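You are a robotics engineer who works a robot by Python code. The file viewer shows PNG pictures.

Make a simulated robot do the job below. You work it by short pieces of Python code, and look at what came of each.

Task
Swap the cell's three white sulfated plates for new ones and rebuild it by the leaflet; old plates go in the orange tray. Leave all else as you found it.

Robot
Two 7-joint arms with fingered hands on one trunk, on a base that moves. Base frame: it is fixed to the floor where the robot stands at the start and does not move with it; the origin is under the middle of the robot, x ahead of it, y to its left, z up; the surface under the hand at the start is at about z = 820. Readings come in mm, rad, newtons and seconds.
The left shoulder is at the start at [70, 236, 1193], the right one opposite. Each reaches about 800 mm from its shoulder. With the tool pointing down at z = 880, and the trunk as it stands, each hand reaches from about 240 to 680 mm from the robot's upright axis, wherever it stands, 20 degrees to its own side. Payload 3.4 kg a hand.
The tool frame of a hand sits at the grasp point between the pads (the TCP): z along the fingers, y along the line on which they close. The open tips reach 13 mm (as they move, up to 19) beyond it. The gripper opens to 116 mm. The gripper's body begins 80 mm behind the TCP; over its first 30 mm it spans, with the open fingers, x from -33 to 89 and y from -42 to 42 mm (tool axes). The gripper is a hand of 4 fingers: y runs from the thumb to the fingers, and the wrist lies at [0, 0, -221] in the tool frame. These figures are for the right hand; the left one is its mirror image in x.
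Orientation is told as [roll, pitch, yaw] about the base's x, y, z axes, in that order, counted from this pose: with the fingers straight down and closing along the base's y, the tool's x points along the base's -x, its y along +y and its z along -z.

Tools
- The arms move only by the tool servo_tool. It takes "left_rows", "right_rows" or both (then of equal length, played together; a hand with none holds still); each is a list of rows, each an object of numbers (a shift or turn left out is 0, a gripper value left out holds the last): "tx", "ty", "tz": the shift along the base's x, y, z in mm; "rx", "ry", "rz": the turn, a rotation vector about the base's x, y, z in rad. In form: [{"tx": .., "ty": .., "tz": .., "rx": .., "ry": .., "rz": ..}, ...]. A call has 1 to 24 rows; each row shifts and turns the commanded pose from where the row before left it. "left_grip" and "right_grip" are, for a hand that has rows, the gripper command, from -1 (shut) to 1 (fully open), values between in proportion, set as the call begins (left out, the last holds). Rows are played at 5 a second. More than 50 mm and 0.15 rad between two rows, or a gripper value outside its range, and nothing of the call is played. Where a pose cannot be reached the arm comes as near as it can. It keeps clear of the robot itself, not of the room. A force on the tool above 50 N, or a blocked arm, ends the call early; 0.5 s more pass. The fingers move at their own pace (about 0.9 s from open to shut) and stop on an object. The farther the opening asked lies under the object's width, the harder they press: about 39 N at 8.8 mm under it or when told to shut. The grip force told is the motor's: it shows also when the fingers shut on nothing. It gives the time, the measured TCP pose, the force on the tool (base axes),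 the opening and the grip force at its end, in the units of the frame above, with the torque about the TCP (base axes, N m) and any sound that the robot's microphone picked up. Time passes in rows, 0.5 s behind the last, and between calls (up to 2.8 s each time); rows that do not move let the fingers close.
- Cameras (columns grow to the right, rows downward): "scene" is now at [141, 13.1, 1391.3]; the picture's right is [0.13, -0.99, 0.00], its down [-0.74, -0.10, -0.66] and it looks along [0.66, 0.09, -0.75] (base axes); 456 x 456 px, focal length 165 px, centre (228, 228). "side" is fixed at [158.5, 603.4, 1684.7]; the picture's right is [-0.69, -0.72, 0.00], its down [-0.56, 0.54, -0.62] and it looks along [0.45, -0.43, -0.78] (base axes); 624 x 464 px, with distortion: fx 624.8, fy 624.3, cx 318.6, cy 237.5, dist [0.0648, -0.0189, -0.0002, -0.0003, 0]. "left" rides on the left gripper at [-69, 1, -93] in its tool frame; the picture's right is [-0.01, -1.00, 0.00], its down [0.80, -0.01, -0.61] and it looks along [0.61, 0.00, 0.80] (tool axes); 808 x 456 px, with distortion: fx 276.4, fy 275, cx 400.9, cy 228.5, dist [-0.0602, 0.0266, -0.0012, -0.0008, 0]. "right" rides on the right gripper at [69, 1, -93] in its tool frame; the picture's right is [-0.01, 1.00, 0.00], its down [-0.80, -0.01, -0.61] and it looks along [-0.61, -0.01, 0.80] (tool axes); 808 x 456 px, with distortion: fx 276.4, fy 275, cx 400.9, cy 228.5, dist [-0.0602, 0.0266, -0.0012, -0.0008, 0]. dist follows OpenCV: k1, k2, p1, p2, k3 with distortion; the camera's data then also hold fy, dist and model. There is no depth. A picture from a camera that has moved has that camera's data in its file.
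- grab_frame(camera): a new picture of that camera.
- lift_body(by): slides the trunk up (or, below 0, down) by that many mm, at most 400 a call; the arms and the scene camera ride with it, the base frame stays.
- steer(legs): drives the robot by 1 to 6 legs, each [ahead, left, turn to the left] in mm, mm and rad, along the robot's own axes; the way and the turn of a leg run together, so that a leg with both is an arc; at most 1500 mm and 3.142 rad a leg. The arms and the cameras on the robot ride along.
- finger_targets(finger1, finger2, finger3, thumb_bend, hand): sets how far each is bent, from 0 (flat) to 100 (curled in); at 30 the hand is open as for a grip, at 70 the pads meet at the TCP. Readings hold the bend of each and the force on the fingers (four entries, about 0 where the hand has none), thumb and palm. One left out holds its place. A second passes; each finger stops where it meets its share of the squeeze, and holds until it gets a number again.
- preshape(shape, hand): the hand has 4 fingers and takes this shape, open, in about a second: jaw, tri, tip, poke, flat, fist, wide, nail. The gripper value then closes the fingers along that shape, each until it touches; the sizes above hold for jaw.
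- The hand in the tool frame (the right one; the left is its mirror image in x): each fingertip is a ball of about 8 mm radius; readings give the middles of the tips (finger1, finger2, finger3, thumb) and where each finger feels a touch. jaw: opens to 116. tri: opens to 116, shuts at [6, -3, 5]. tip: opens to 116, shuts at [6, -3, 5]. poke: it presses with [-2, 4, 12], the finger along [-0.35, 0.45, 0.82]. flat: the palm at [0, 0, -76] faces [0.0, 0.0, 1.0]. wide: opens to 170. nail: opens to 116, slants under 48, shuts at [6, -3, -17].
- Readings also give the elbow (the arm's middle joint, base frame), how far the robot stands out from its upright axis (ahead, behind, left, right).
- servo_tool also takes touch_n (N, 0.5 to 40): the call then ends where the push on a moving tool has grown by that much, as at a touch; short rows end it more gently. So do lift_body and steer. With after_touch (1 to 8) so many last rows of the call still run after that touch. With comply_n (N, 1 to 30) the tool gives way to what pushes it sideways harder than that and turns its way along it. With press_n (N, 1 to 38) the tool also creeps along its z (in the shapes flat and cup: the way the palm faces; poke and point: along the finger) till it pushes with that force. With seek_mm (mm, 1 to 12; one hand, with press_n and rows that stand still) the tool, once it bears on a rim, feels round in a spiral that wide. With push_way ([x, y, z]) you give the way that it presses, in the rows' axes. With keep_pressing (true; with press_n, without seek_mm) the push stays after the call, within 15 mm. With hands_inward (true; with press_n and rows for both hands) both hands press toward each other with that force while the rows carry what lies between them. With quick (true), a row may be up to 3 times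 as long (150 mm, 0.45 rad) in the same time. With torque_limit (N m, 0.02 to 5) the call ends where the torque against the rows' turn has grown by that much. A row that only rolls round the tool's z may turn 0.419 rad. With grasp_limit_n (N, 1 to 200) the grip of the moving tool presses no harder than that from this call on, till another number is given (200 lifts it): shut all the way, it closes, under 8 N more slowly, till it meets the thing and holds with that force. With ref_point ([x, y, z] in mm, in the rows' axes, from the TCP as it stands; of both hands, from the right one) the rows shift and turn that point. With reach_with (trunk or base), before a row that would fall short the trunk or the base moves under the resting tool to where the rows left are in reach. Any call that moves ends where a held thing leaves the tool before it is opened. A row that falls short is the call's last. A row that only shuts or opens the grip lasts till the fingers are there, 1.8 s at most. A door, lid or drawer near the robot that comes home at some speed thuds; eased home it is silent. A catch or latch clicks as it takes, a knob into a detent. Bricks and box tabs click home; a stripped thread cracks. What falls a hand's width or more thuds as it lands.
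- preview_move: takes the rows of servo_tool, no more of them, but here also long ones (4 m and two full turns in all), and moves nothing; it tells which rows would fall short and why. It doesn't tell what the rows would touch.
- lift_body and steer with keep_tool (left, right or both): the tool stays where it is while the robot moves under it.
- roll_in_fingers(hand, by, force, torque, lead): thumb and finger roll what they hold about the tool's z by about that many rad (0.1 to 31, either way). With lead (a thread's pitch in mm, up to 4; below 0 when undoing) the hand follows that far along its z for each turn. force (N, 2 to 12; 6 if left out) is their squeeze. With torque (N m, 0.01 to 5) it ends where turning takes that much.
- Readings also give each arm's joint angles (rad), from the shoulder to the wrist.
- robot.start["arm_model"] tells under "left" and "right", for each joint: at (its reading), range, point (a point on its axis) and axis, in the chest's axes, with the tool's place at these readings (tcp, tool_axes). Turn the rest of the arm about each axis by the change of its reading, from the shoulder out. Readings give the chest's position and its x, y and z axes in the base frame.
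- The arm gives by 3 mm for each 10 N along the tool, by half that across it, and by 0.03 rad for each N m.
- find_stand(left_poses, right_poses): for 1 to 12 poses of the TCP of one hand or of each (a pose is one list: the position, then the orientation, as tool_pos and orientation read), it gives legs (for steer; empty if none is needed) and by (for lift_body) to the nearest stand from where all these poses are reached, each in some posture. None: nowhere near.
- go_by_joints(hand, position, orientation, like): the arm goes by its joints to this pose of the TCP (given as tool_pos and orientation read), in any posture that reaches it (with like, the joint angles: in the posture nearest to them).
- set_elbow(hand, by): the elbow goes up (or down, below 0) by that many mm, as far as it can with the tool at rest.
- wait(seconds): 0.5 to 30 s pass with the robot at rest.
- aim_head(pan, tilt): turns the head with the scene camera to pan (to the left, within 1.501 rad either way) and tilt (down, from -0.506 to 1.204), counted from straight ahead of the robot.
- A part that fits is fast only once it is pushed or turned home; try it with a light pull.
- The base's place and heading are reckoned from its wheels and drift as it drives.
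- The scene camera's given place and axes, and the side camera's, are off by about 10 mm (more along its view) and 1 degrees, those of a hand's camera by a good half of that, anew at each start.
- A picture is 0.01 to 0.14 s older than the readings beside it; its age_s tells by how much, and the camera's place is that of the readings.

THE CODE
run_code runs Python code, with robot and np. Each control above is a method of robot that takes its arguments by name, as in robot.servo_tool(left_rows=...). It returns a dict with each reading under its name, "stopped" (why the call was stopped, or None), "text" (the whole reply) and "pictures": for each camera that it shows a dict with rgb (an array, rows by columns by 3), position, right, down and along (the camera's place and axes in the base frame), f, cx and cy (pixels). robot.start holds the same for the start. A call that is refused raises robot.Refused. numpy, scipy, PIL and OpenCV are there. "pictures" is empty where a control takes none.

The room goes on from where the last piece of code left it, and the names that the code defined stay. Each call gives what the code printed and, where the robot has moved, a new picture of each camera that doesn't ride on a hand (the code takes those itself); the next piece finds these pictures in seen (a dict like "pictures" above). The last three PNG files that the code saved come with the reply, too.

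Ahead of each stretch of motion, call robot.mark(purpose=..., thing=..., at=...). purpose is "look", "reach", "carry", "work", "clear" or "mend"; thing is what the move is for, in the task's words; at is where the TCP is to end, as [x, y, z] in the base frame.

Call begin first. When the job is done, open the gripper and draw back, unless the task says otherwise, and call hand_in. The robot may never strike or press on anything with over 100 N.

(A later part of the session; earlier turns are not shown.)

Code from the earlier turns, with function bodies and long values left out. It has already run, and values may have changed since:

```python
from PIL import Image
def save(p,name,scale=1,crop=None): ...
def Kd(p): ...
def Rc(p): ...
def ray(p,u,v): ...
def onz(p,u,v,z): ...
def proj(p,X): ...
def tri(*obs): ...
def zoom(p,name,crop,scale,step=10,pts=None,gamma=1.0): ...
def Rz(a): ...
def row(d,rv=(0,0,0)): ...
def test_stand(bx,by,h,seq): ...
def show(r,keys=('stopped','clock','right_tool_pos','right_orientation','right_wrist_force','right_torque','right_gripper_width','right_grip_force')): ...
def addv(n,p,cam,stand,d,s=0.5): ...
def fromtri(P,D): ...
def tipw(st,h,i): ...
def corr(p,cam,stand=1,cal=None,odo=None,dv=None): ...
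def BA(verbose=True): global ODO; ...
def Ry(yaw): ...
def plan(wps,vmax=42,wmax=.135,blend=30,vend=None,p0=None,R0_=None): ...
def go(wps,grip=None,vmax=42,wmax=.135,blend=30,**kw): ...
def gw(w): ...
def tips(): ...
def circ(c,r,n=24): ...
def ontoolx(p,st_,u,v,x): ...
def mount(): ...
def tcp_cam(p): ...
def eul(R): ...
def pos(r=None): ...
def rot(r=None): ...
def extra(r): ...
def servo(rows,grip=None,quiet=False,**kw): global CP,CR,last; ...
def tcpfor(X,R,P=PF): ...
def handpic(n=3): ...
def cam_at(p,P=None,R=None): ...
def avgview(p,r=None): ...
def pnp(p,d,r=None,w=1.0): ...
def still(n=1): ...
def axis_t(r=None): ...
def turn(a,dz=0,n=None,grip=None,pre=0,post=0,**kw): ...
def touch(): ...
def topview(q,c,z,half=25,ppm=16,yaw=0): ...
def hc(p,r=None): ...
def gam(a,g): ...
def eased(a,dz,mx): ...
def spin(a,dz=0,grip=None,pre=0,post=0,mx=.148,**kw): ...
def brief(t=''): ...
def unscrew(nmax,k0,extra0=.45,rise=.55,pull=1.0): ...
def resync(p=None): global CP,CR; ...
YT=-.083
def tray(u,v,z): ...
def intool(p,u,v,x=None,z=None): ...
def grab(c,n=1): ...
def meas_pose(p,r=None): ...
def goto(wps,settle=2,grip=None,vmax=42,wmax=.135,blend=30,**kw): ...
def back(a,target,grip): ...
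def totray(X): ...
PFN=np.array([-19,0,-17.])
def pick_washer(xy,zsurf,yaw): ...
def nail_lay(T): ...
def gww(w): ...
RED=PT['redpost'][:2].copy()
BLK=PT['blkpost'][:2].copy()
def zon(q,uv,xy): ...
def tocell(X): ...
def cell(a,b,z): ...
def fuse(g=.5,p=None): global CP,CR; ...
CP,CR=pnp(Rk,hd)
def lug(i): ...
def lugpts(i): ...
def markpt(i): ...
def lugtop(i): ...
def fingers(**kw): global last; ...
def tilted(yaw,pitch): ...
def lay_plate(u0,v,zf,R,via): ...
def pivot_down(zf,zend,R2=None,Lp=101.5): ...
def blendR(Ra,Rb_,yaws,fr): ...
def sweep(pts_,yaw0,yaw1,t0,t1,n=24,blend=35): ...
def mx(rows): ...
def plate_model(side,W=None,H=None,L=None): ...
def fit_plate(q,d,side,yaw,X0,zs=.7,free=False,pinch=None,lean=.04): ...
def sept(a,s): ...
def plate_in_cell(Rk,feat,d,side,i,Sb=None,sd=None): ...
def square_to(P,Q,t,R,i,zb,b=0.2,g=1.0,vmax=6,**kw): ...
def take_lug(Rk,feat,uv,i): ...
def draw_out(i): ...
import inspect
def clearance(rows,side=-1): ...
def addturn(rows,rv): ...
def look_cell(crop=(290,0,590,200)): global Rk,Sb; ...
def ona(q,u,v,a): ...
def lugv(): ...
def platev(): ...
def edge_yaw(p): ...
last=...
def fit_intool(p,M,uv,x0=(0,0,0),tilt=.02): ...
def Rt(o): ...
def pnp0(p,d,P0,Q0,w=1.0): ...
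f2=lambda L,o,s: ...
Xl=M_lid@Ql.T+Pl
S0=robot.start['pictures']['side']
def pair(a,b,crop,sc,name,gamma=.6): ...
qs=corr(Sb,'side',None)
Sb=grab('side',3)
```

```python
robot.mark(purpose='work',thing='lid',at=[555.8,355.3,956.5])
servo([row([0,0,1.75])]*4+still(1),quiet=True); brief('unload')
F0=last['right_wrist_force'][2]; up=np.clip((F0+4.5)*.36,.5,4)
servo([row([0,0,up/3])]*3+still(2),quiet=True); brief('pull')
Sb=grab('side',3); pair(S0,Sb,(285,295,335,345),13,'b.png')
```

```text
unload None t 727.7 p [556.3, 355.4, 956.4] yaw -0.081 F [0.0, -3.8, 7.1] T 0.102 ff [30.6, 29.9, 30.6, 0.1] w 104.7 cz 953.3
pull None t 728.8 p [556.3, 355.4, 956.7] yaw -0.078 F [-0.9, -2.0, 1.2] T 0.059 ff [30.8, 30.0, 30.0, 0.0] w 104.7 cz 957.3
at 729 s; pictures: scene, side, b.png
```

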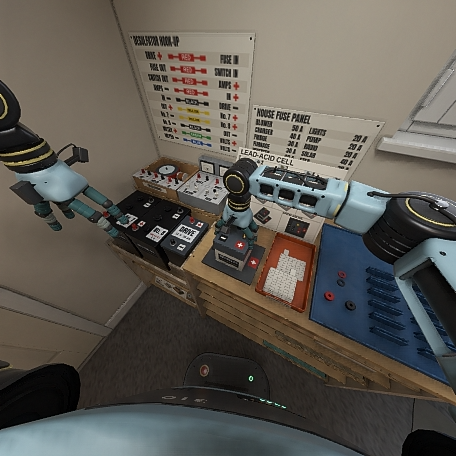

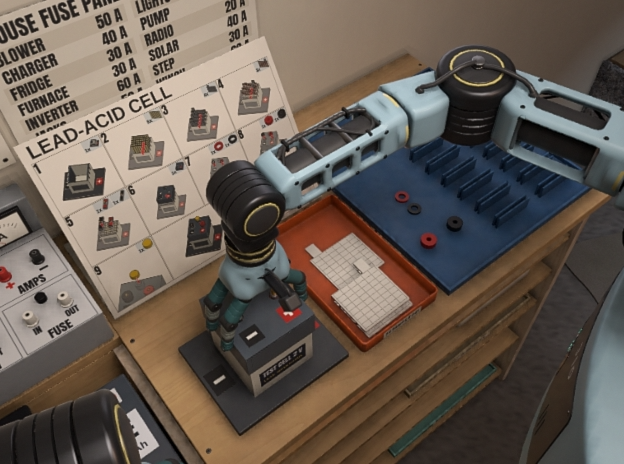

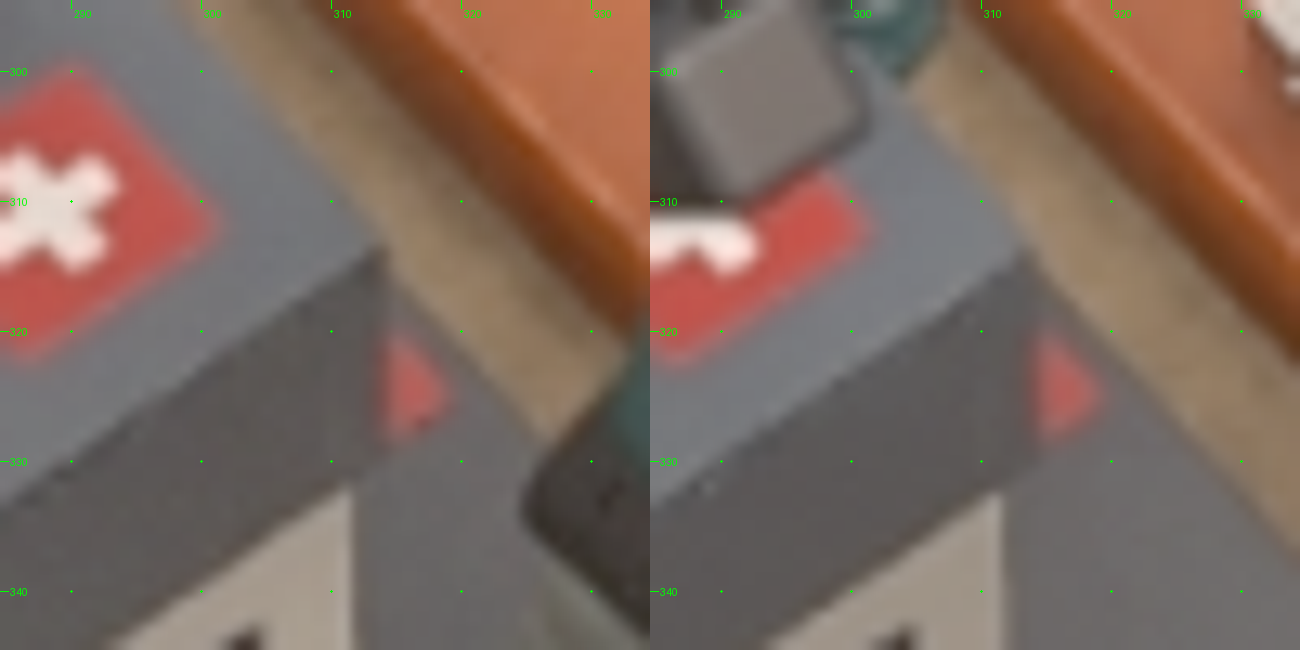

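```python
servo([row([0,0,.85])]*3+still(2),quiet=True); brief('pull')
Sb=grab('side',3); pair(S0,Sb,(285,295,335,345),13,'b.png')
```

```text
pull None t 729.9 p [555.7, 354.5, 956.5] yaw -0.078 F [-3.4, -0.4, -7.0] T 0.053 ff [30.5, 29.7, 29.5, 0.0] w 104.7 cz 959.8
at 730 s; pictures: scene, side, b.png
```

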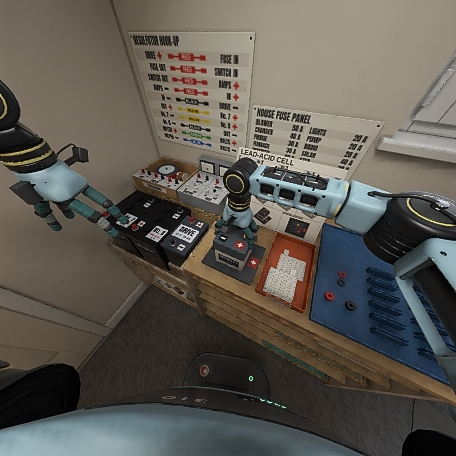

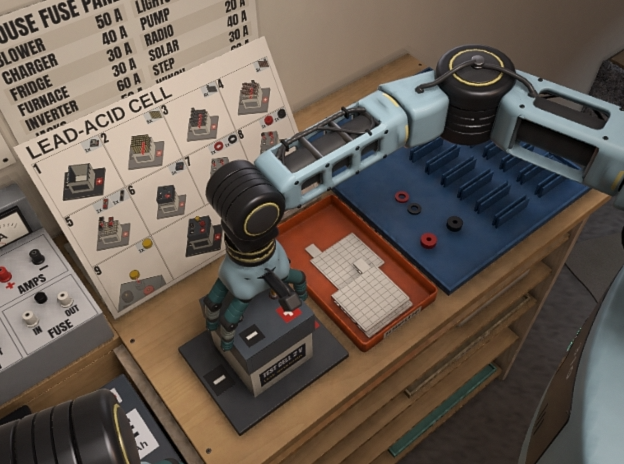

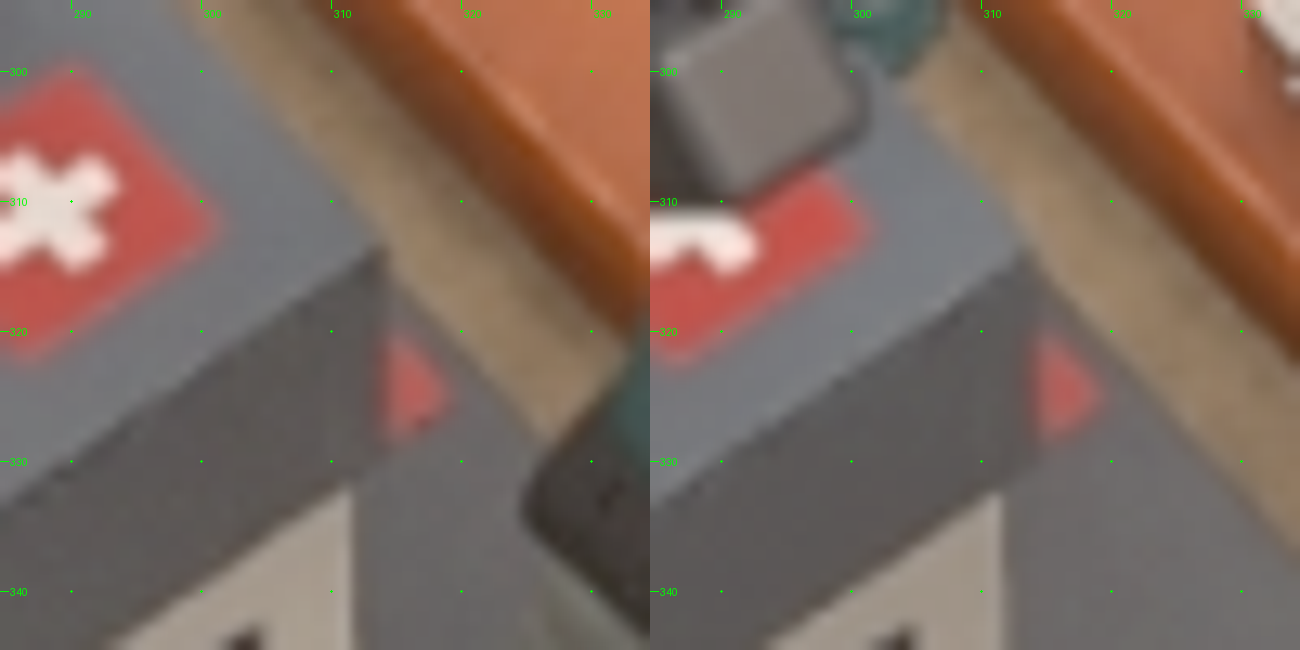

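```python
robot.mark(purpose='clear',thing='lid',at=[556,340,1022])
servo([row([0,0,-1.5])]*2+still(2)+plan([(pos()+[0,0,48],None),(np.array([555,335,1024.]),tilted(YT,0))],vmax=18,blend=10),grip=gww(128),quiet=True); brief('up')
Rk=handpic(); zoom(Rk,'a.png',(250,20,560,260),3.5,step=10,gamma=.6); Rlid3=Rk; Plid3=meas_pose(Rk)
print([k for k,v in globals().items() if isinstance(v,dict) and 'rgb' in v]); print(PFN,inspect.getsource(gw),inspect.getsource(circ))
Sb=grab('side',3); qs=corr(Sb,'side',None)
zoom(Sb,'b.png',(380,175,480,260),10,step=10,gamma=.6,pts=proj(qs,np.array([[593.7,-28.2,831.5],[627.2,-33,831.5],[524.7,14.5,840],[518.6,-48.4,840]])))
```

```text
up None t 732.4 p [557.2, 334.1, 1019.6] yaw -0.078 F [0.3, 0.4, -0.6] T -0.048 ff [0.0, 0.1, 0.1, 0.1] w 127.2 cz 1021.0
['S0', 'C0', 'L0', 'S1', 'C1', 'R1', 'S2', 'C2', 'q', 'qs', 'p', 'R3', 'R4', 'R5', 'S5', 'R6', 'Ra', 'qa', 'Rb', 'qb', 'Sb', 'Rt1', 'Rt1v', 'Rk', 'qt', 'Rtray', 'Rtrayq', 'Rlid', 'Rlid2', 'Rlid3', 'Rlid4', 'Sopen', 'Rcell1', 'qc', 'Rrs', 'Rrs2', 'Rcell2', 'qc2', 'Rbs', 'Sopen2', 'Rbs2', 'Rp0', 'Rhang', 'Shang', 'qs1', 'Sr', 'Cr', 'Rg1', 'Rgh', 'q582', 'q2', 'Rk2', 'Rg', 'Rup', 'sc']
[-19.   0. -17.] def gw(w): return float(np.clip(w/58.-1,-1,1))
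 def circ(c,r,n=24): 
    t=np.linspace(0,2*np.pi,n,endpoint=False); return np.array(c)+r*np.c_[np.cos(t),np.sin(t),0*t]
at 732 s; pictures: scene, side, a.png, b.png
```

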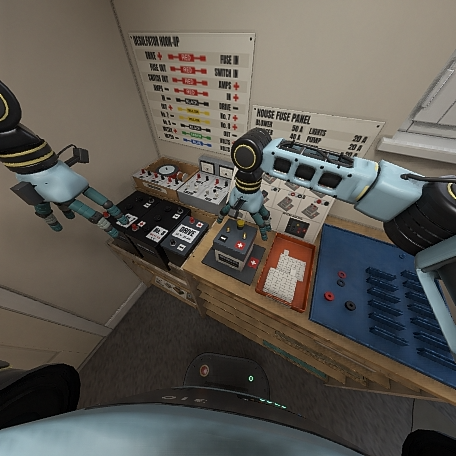

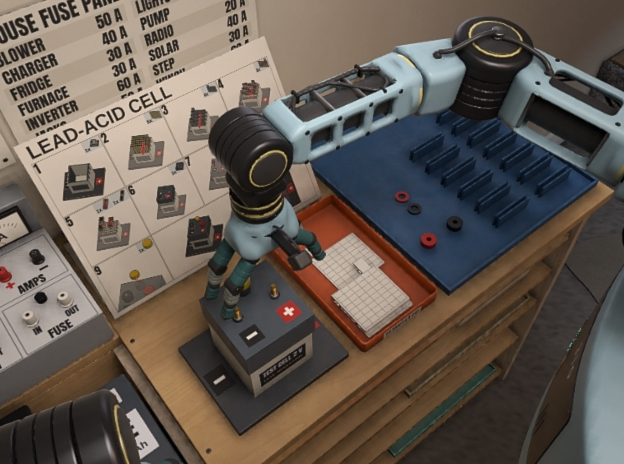

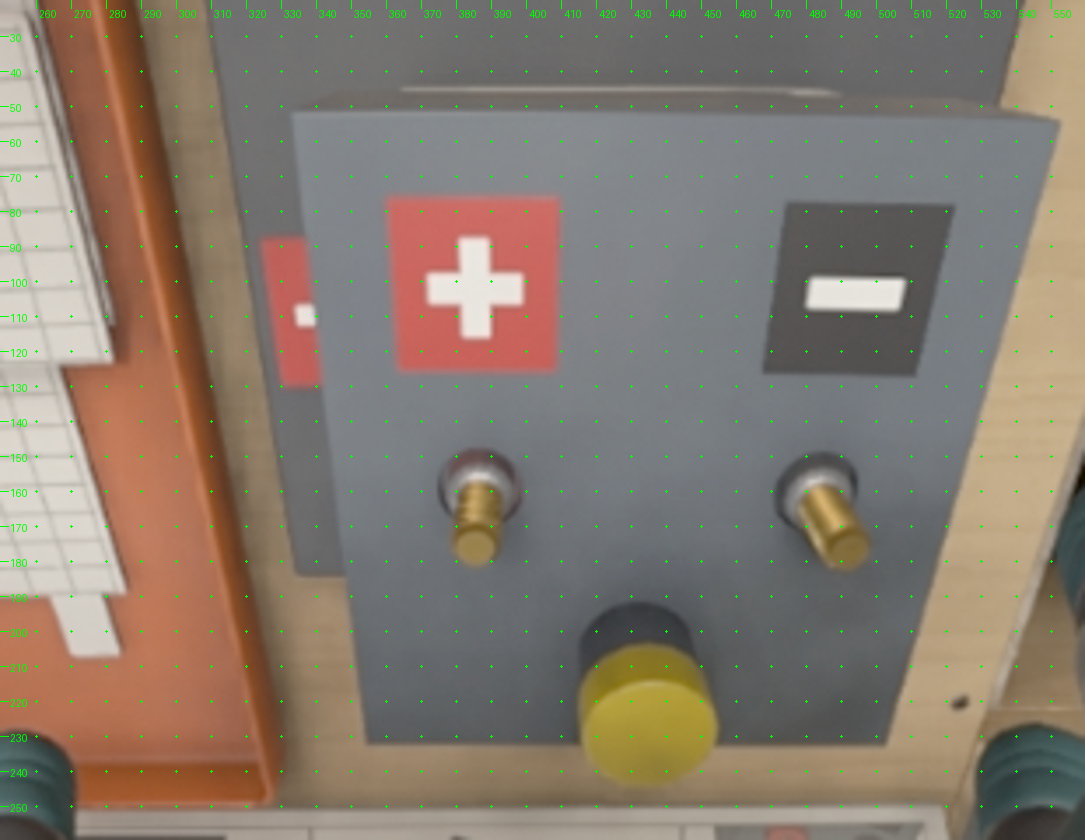

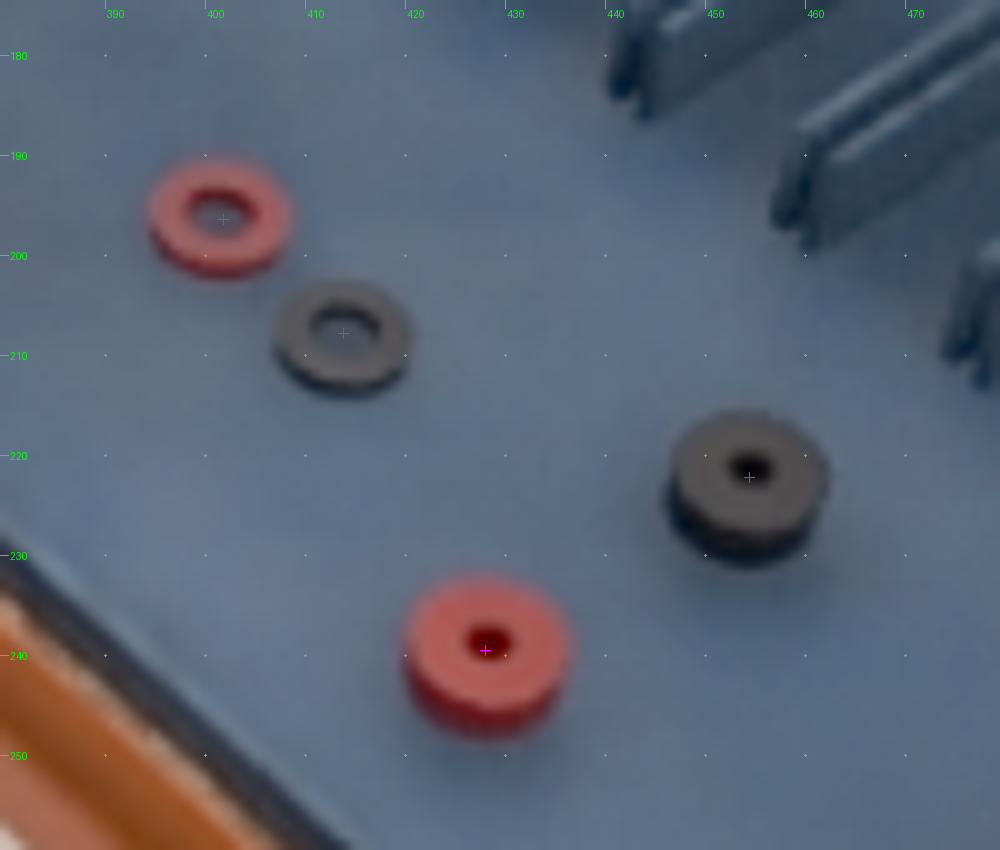

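```python
LP=[tuple(p_) for p_ in Xl]
uvs=f2([(385,198),(560,198),(397,372),(557,372),(786,203),(955,205),(763,374),(916,376),(292,113),(1061,121),(366,743),(887,745)],(250,20),3.5)
ft=dict(zip(LP,uvs)); ft['screwB']=f2([(959,703)],(250,20),3.5)[0]
P,Q=pnp(Rk,ft); q=cam_at(Rk,P,Q)
RP,BP=[onz(q,*uv,982.4) for uv in f2([(475,548),(847,551)],(250,20),3.5)]; print(RP,BP,RED,BLK)
fuse(.6,Rk)
W=np.array([593.7,-28.2,827.5]); RW=tilted(YT,0)
robot.mark(purpose='reach',thing='black washer',at=tcpfor(W+[0,0,8],RW,PFN).tolist())
last=robot.preshape(shape='nail',hand='right'); extra(last)
goto([(np.array([560,200,1015.]),RW),(tcpfor(W+[0,0,100],RW,PFN),RW),(tcpfor(W+[0,0,34],RW,PFN),RW)],grip=gw(36),vmax=[40,40,16],blend=30,settle=1,quiet=True); brief('over'); tips()
Rk=handpic(); P,Q=meas_pose(Rk); q=cam_at(Rk,P,Q); print(P,CP)
zoom(Rk,'a.png',(300,160,500,330),5,step=10,gamma=.6,pts=proj(q,circ(W+[0,0,4],12.5,12)))
```

```text
pnp shift [-0.5289  0.1772 -0.5602 -0.0002 -0.0015  0.0027] res 0.9
[555.97757338 326.02766683 982.4       ] [561.14118661 385.19113295 982.4       ] [556.57341755 325.6329266 ] [560.96010836 384.9034977 ]
over None t 737.4 p [574.2, -27.6, 842.3] yaw -0.084 F [-0.4, -0.6, 0.2] T 0.002 ff [0.0, 0.1, 0.0, 0.1] w 35.4 cz 844.5
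tips [[19.0, 25.1, -17.1], [-19.5, 24.7, -16.2], [-18.7, -25.3, -17.3], [18.8, -25.1, -17.5]] bend [61.0, 61.0, 62.0, 48.0] ff [0.0, 0.1, 0.0, 0.1, 0.1, 0.0]
[574.82798605 -27.94028675 842.74758589] [574.76540794 -26.62481004 844.5       ]
at 737 s; pictures: scene, side, a.png
```

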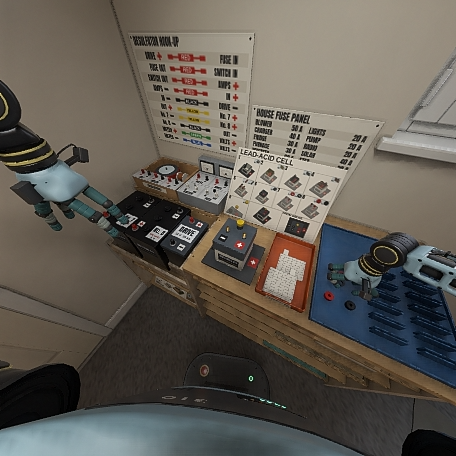

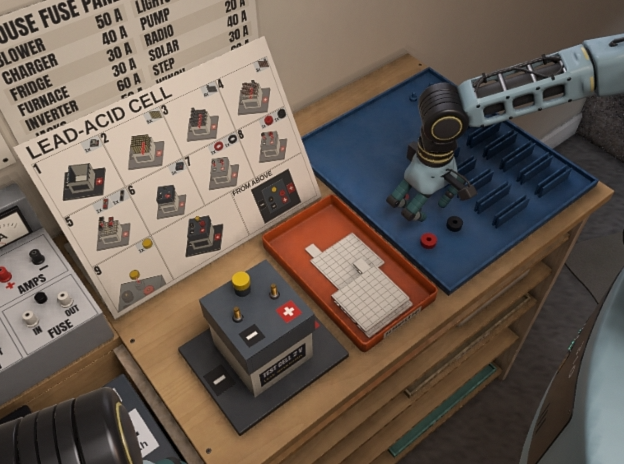

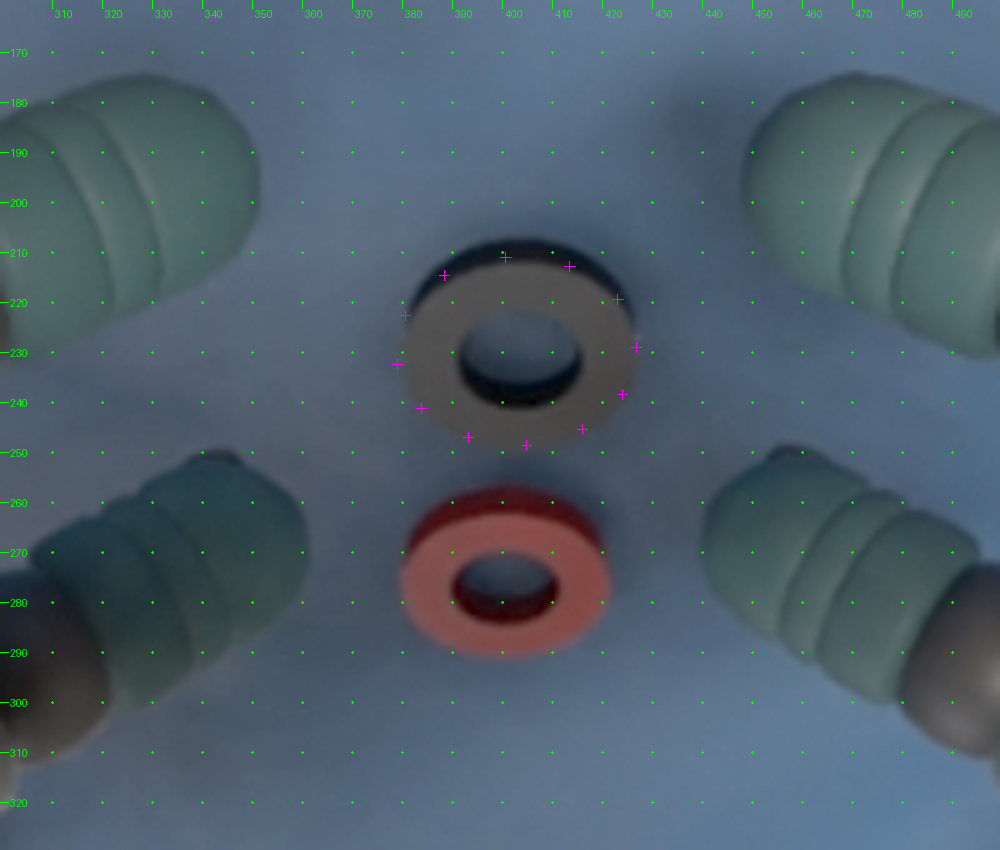

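```python
Wb=onz(q,403.7,231.3,831.5); Wr=onz(q,400.7,277,831.5); print(Wb,Wr)
def nail_pick(Wc,P,Q):
    dd=np.r_[Wc[:2],827.5+10.5]-(P+Q@PFN); print(dd.round(1))
    go([(pos()+dd,None)],vmax=7,touch_n=5,quiet=True); brief('down')
    servo(still(5),press_n=6,quiet=True); brief('press'); 
    Rg=handpic(1); zoom(Rg,'b.png',(300,200,500,340),5,step=10,gamma=.6)
    servo(still(5),grip=-1,press_n=6,grasp_limit_n=8,quiet=True); brief('shut'); touch(); tips()
nail_pick(Wb,P,Q)
Rk=handpic(); zoom(Rk,'a.png',(300,200,500,340),5,step=10,gamma=.6)
```

```text
[594.12774302 -27.77862822 831.5       ] [628.80697218 -32.51567686 831.5       ]
[  0.4   1.8 -21.8]
down None t 738.9 p [575.9, -26.3, 822.1] yaw -0.084 F [-0.1, 0.0, 0.5] T 0.0 ff [0.1, 0.0, 0.0, 0.0] w 35.4 cz 822.7
press None t 740.1 p [576.7, -26.7, 818.3] yaw -0.084 F [-0.4, -0.6, 6.2] T 0.052 ff [0.7, 1.2, 0.7, 0.0] w 34.7 cz 818.3
shut None t 741.7 p [576.9, -25.7, 816.5] yaw -0.084 F [1.1, 0.1, 7.6] T -0.024 ff [0.0, 0.3, 0.5, 0.1] w 2.8 cz 816.5
['right_touch: [-, [-18.8, 11.9, -13.2], [-18.4, -11.9, -12.9], -]']
tips [[19.1, 8.6, -17.4], [-18.8, 17.7, -17.8], [-19.4, -18.7, -18.2], [18.8, -4.6, -16.5]] bend [75.0, 69.0, 69.0, 56.0] ff [0.0, 0.3, 0.5, 0.1, 0.1, 0.0]
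at 742 s; pictures: scene, side, b.png, a.png
```

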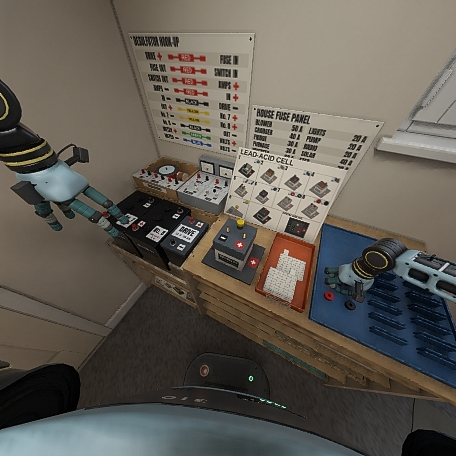

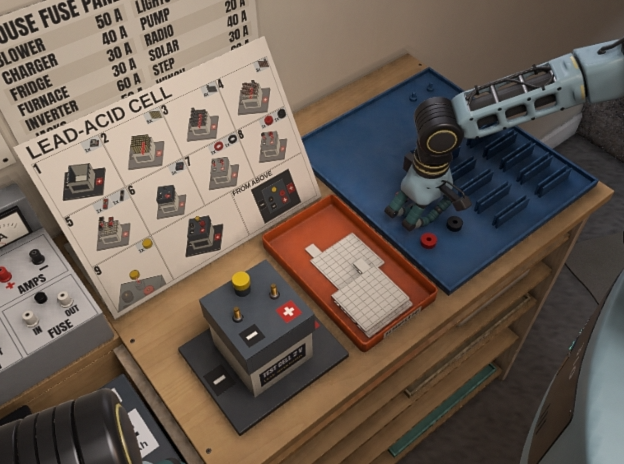

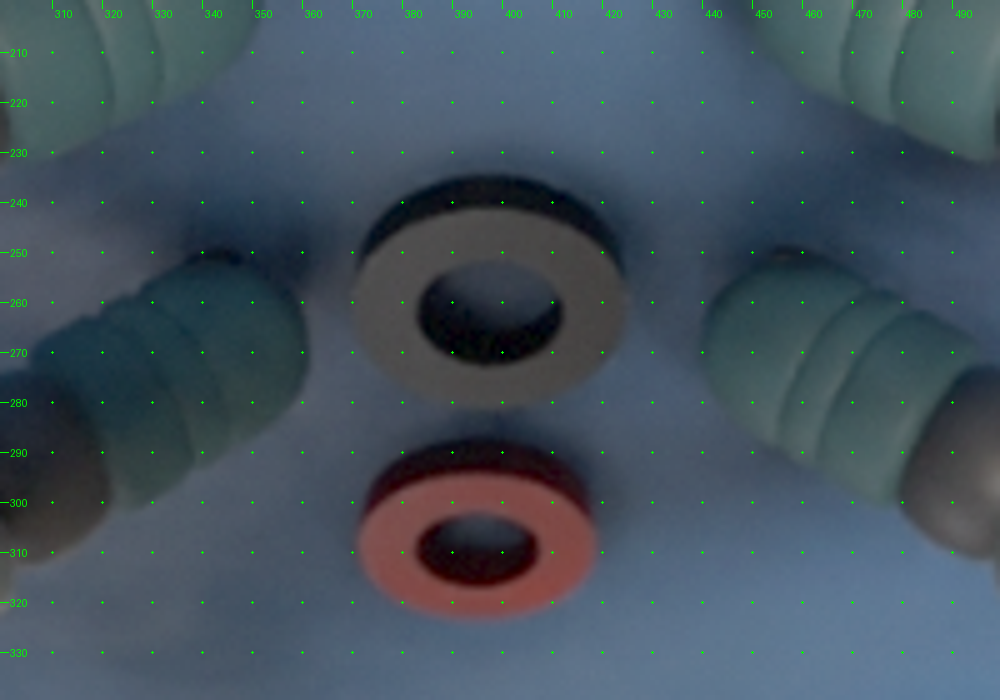

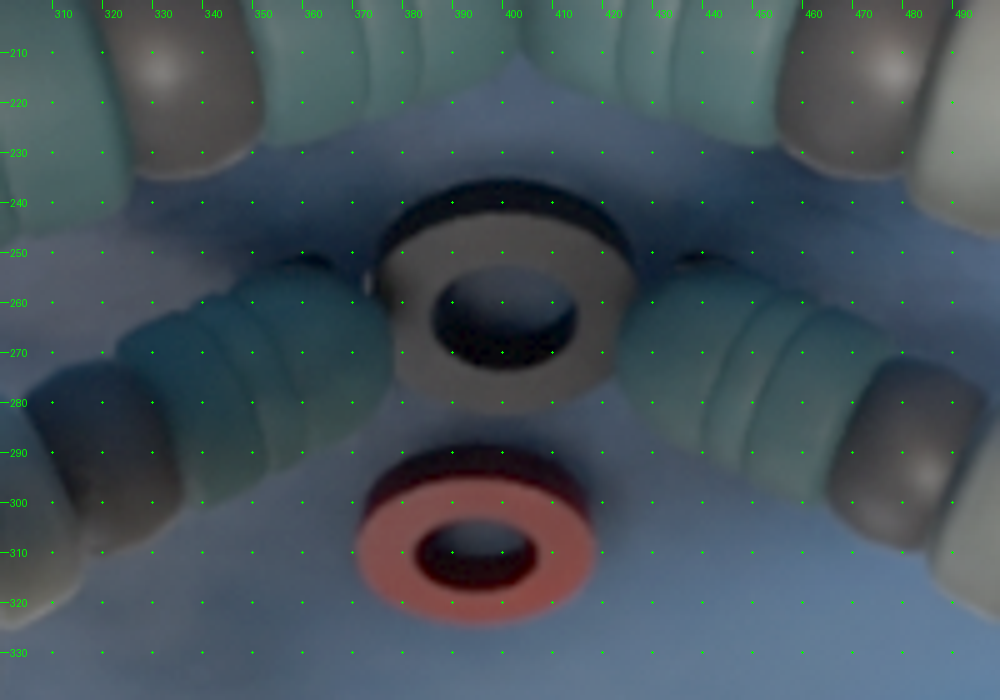

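```python
WT=intool(Rk,400.5,262.5,z=-13.3); print(WT, intool(Rk,374.3,261,z=-13.3),intool(Rk,427,261,z=-13.3))
RB=tilted(np.radians(-80),0); RR=tilted(np.radians(70),0)
def over_post(Pp,R,zb): return tcpfor(np.r_[Pp[:2],zb+4],R,WT)
e_=over_post(BP,RB,989.5)
wps=[(np.array([572,-10,930.]),RW),(np.array([565,230,1008.]),tilted(-.8,0)),(e_+[0,-10,28],RB),(e_+[0,0,16],RB),(e_,RB)]
p0=pos()+[0,0,24]; rows=plan(wps,vmax=[26,40,34,14,7],blend=25,p0=p0); print(len(rows),robot.preview_move(right_rows=[row([0,0,24])]+rows[:23])['text'])
robot.mark(purpose='carry',thing='black washer',at=over_post(BP,RB,961).tolist())
servo(still(1)+[row([0,0,3]),row([0,0,5])]+[row([0,0,8])]*2,quiet=True); brief('lift'); touch()
Rg=handpic(1); zoom(Rg,'b.png',(300,200,500,340),5,step=10,gamma=.6)
if min(last['right_finger forces'][1:3])>1.5:
    goto(wps,vmax=[26,40,34,14,7],blend=25,settle=0,quiet=True); brief('over'); touch()
    Rk=handpic(2); P,Q=meas_pose(Rk); q=cam_at(Rk,P,Q)
    zoom(Rk,'a.png',(300,160,500,340),5,step=10,gamma=.6,pts=proj(q,np.array([BP,np.r_[BP[:2],961]]))); zoom(Rk,'c.png',(100,0,700,456),2,step=20,gamma=.6,pts=proj(q,np.array(LP)))
```

```text
[-17.95861187   0.09519931 -13.3       ] [-16.92929024 -11.62178389 -13.3       ] [-17.13733263  11.97229041 -13.3       ]
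20 every row is in reach
right fingertips at the last pose, as now bent (base frame): [[561.0, 423.0, 996.0], [578.0, 388.0, 997.0], [542.0, 382.0, 997.0], [548.0, 421.0, 996.0]]
['stopped in row 3 (right hand): the held thing left the tool; the commanded pose is now the measured one']
lift stopped in row 3 (right hand): the held thing left the tool; the commanded pose is now the measured one t 742.8 p [575.0, -24.3, 819.9] yaw -0.087 F [-0.9, -1.0, 3.6] T 0.02 ff [0.0, 5.4, 5.9, 0.0] w 2.5 cz 819.9
['right_touch: [-, [-19.0, 12.1, -11.7], [-18.1, -12.2, -10.9], -]']
over None t 748.0 p [559.2, 401.5, 977.3] yaw -1.396 F [0.8, -0.6, -0.6] T -0.003 ff [0.1, 4.2, 4.3, 0.0] w 2.7 cz 980.2
['right_touch: [-, [-18.1, 12.4, -10.6], [-19.1, -10.3, -9.8], -]']
at 748 s; pictures: scene, side, b.png, a.png, c.png
```

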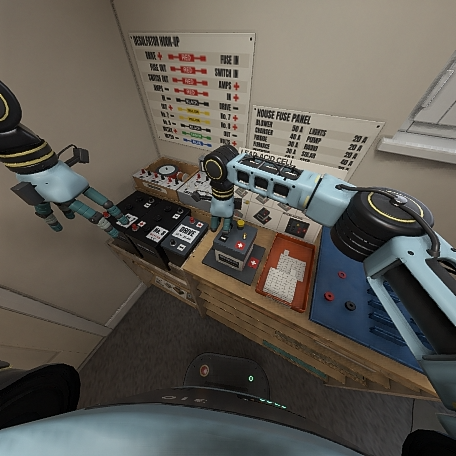

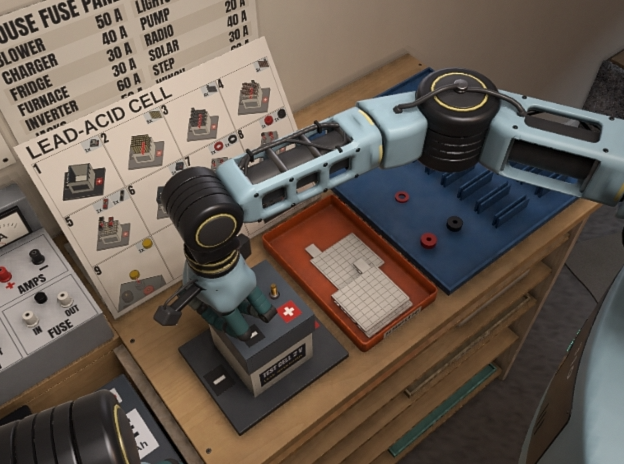

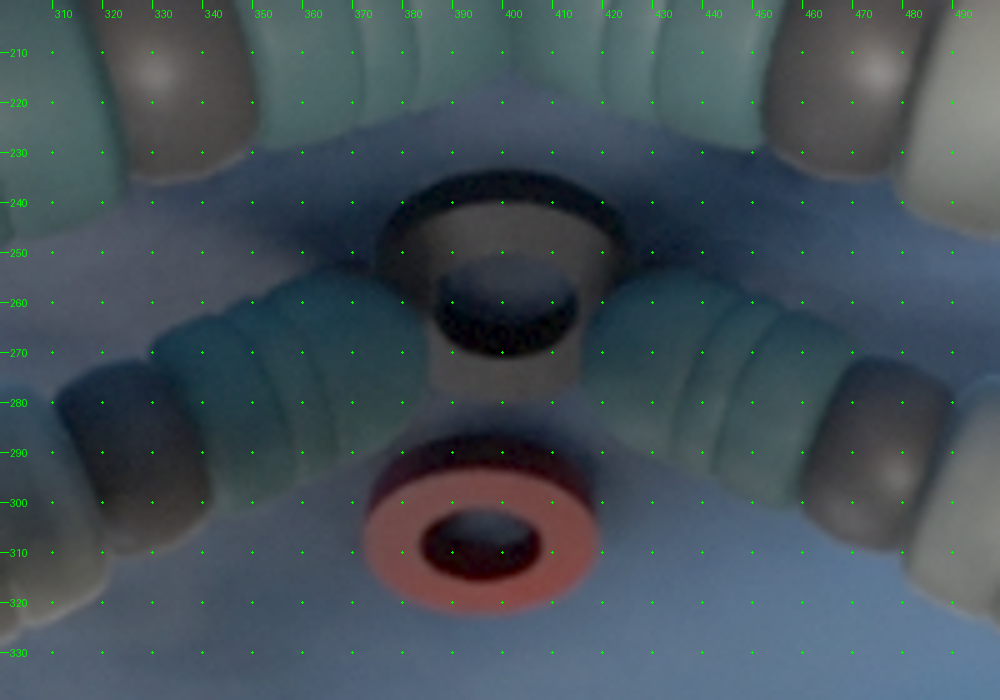

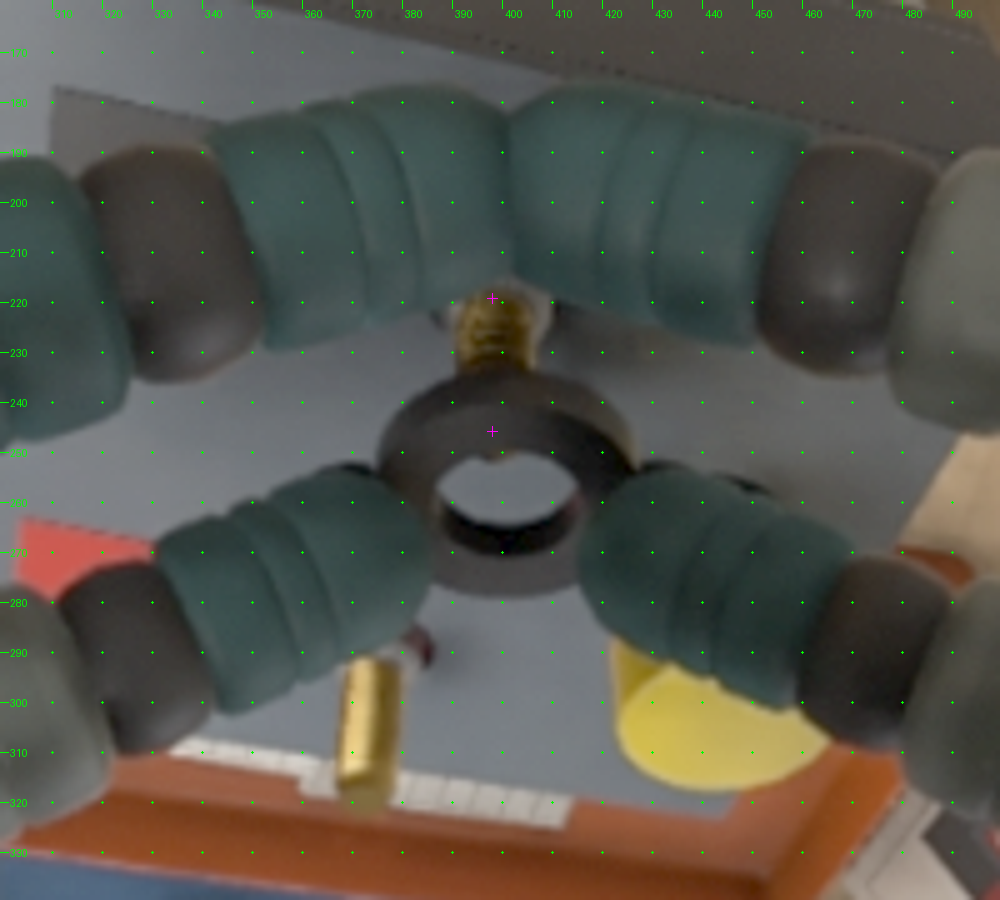

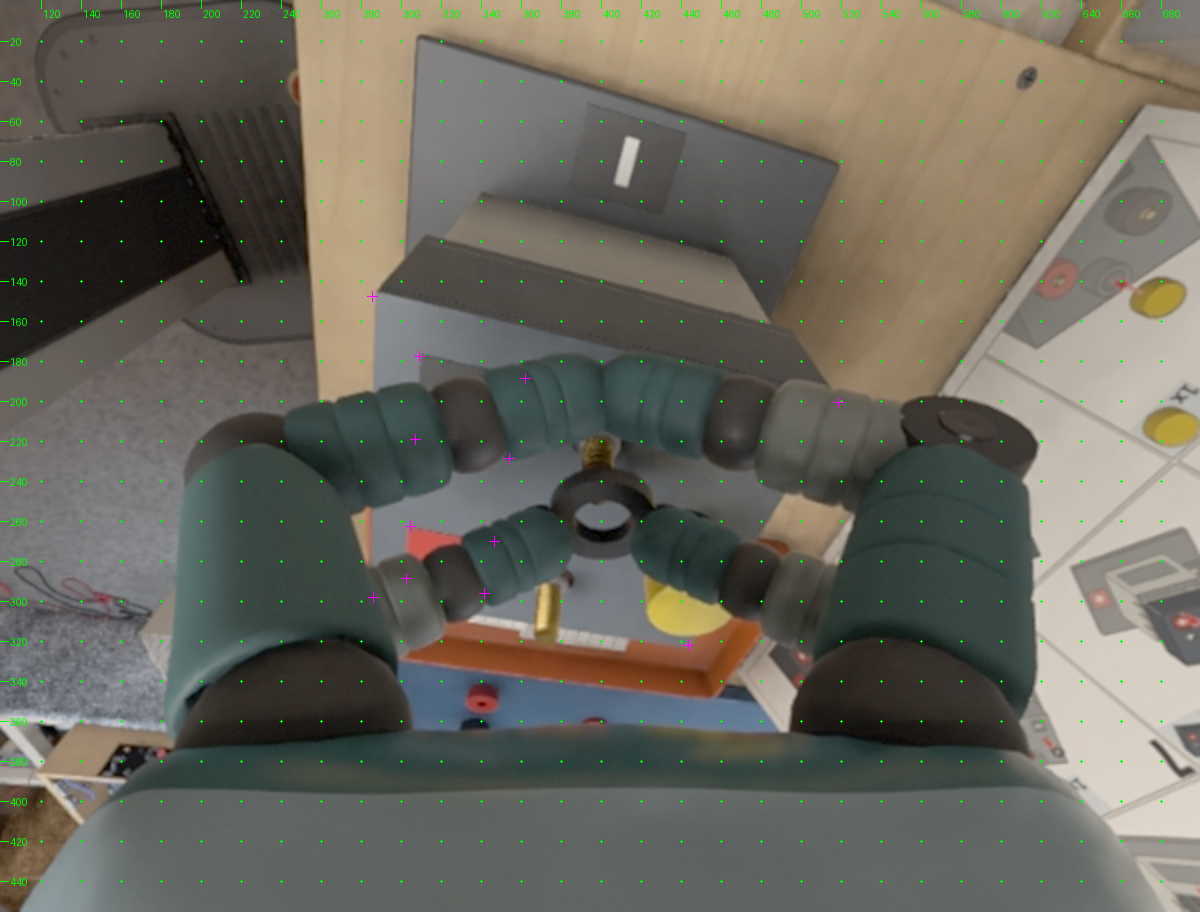

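```python
WT=intool(Rk,400.9,259.9,z=-10.5)
P,Q=pnp(Rk,{LP[9]:(288,145),LP[5]:(309.3,176.7),LP[1]:(303.3,262.7),'screwB':(613,38.5),'base-':(413,79.8)}); q=cam_at(Rk,P,Q)
po=onz(q,398.8,244.7,982.4); w=P+Q@WT; print(WT,po,BP,w)
c=np.r_[((po+BP)/2-w)[:2],0]; print(c)
robot.mark(purpose='work',thing='black washer',at=over_post(BP,RB,961).tolist())
servo([row(c/2)]*2+[row([0,0,-1.5])]*2+[row([0,0,-2.5])]*4,touch_n=2.5,quiet=True); brief('on'); touch()
Rk=handpic(2); zoom(Rk,'a.png',(300,160,500,340),5,step=10,gamma=.6)
```

```text
pnp shift [-0.1994 -0.8368  0.0602  0.0012 -0.0015  0.0011] res 1.8
[-19.02702654   0.27495884 -10.5       ] [561.23174986 385.07812538 982.4       ] [561.14118661 385.19113295 982.4       ] [562.89496177 380.94877434 988.10526517]
[-1.70849354  4.18585483  0.        ]
on None t 750.1 p [556.1, 405.5, 964.7] yaw -1.396 F [0.7, -0.3, -0.7] T -0.012 ff [0.0, 4.2, 4.2, 0.0] w 2.7 cz 967.2
['right_touch: [-, [-17.6, 12.0, -9.2], [-19.1, -10.8, -9.7], -]']
at 750 s; pictures: scene, side, a.png
```

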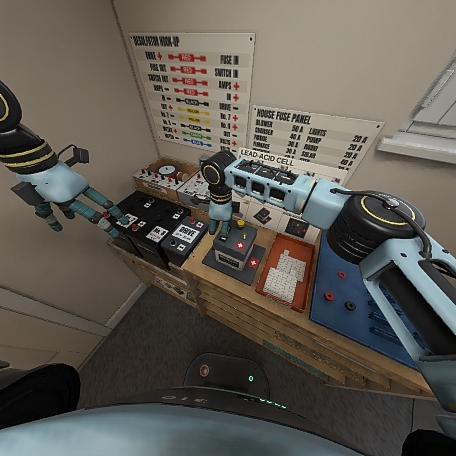

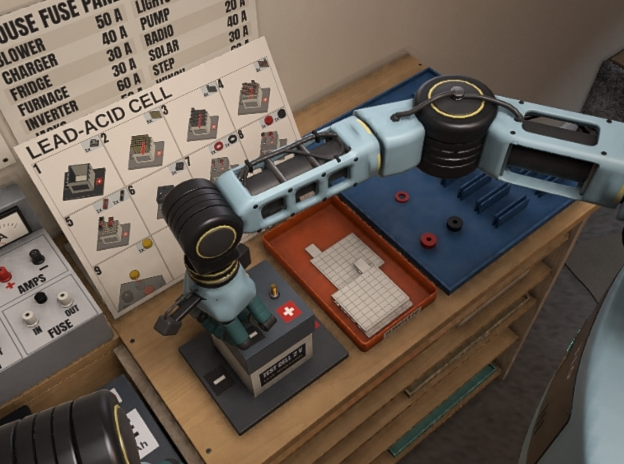

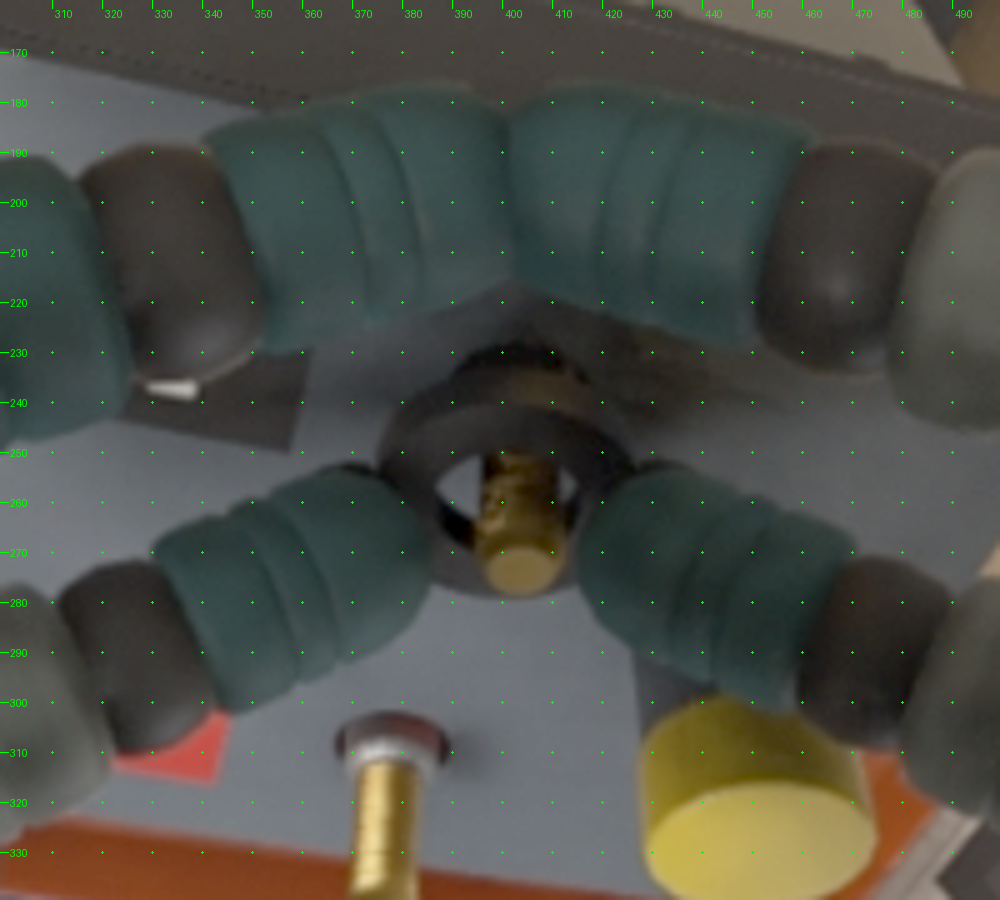

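```python
pt=intool(Rk,403.9,273.5,z=964.9-982.4); e=(pt-WT)*[1,1,0]; print(pt,e); c=CR@e*.8
servo([row(c/2+[0,0,-1.5])]*2+[row([0,0,-1.5])]*7,touch_n=2.5,quiet=True); brief('down'); touch()
Rg=handpic(2); zoom(Rg,'b.png',(300,160,500,340),5,step=10,gamma=.6)
robot.mark(purpose='clear',thing='black washer',at=(pos()+[0,0,48]).tolist())
servo(still(3)+plan([(pos()+[0,0,48],None)],vmax=14),grip=gw(36),quiet=True); brief('up')
Rk=handpic(); zoom(Rk,'a.png',(280,120,520,340),4.5,step=10,gamma=.6)
```

```text
[-20.69432539   1.58038983 -17.5       ] [-1.66729884  1.30543099 -0.        ]
["stopped in row 9 (right hand): the force on the tool changed by as much as was asked; the commanded pose now lies on the row's line, as far along as the tool got"]
down stopped in row 9 (right hand): the force on the tool changed by as much as was asked; the commanded pose now lies on the row's line, as far along as the tool got t 752.5 p [558.8, 405.2, 952.2] yaw -1.396 F [-0.2, 0.3, -1.1] T 0.023 ff [0.0, 4.7, 4.9, 0.1] w 2.6 cz 952.2
['right_touch: [-, [-18.0, 12.5, -10.8], [-18.5, -10.8, -9.7], -]']
up None t 755.2 p [557.7, 406.4, 1001.9] yaw -1.396 F [0.1, 0.5, -0.5] T 0.016 ff [0.0, 0.1, 0.0, 0.0] w 36.1 cz 1000.2
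at 755 s; pictures: scene, side, b.png, a.png
```

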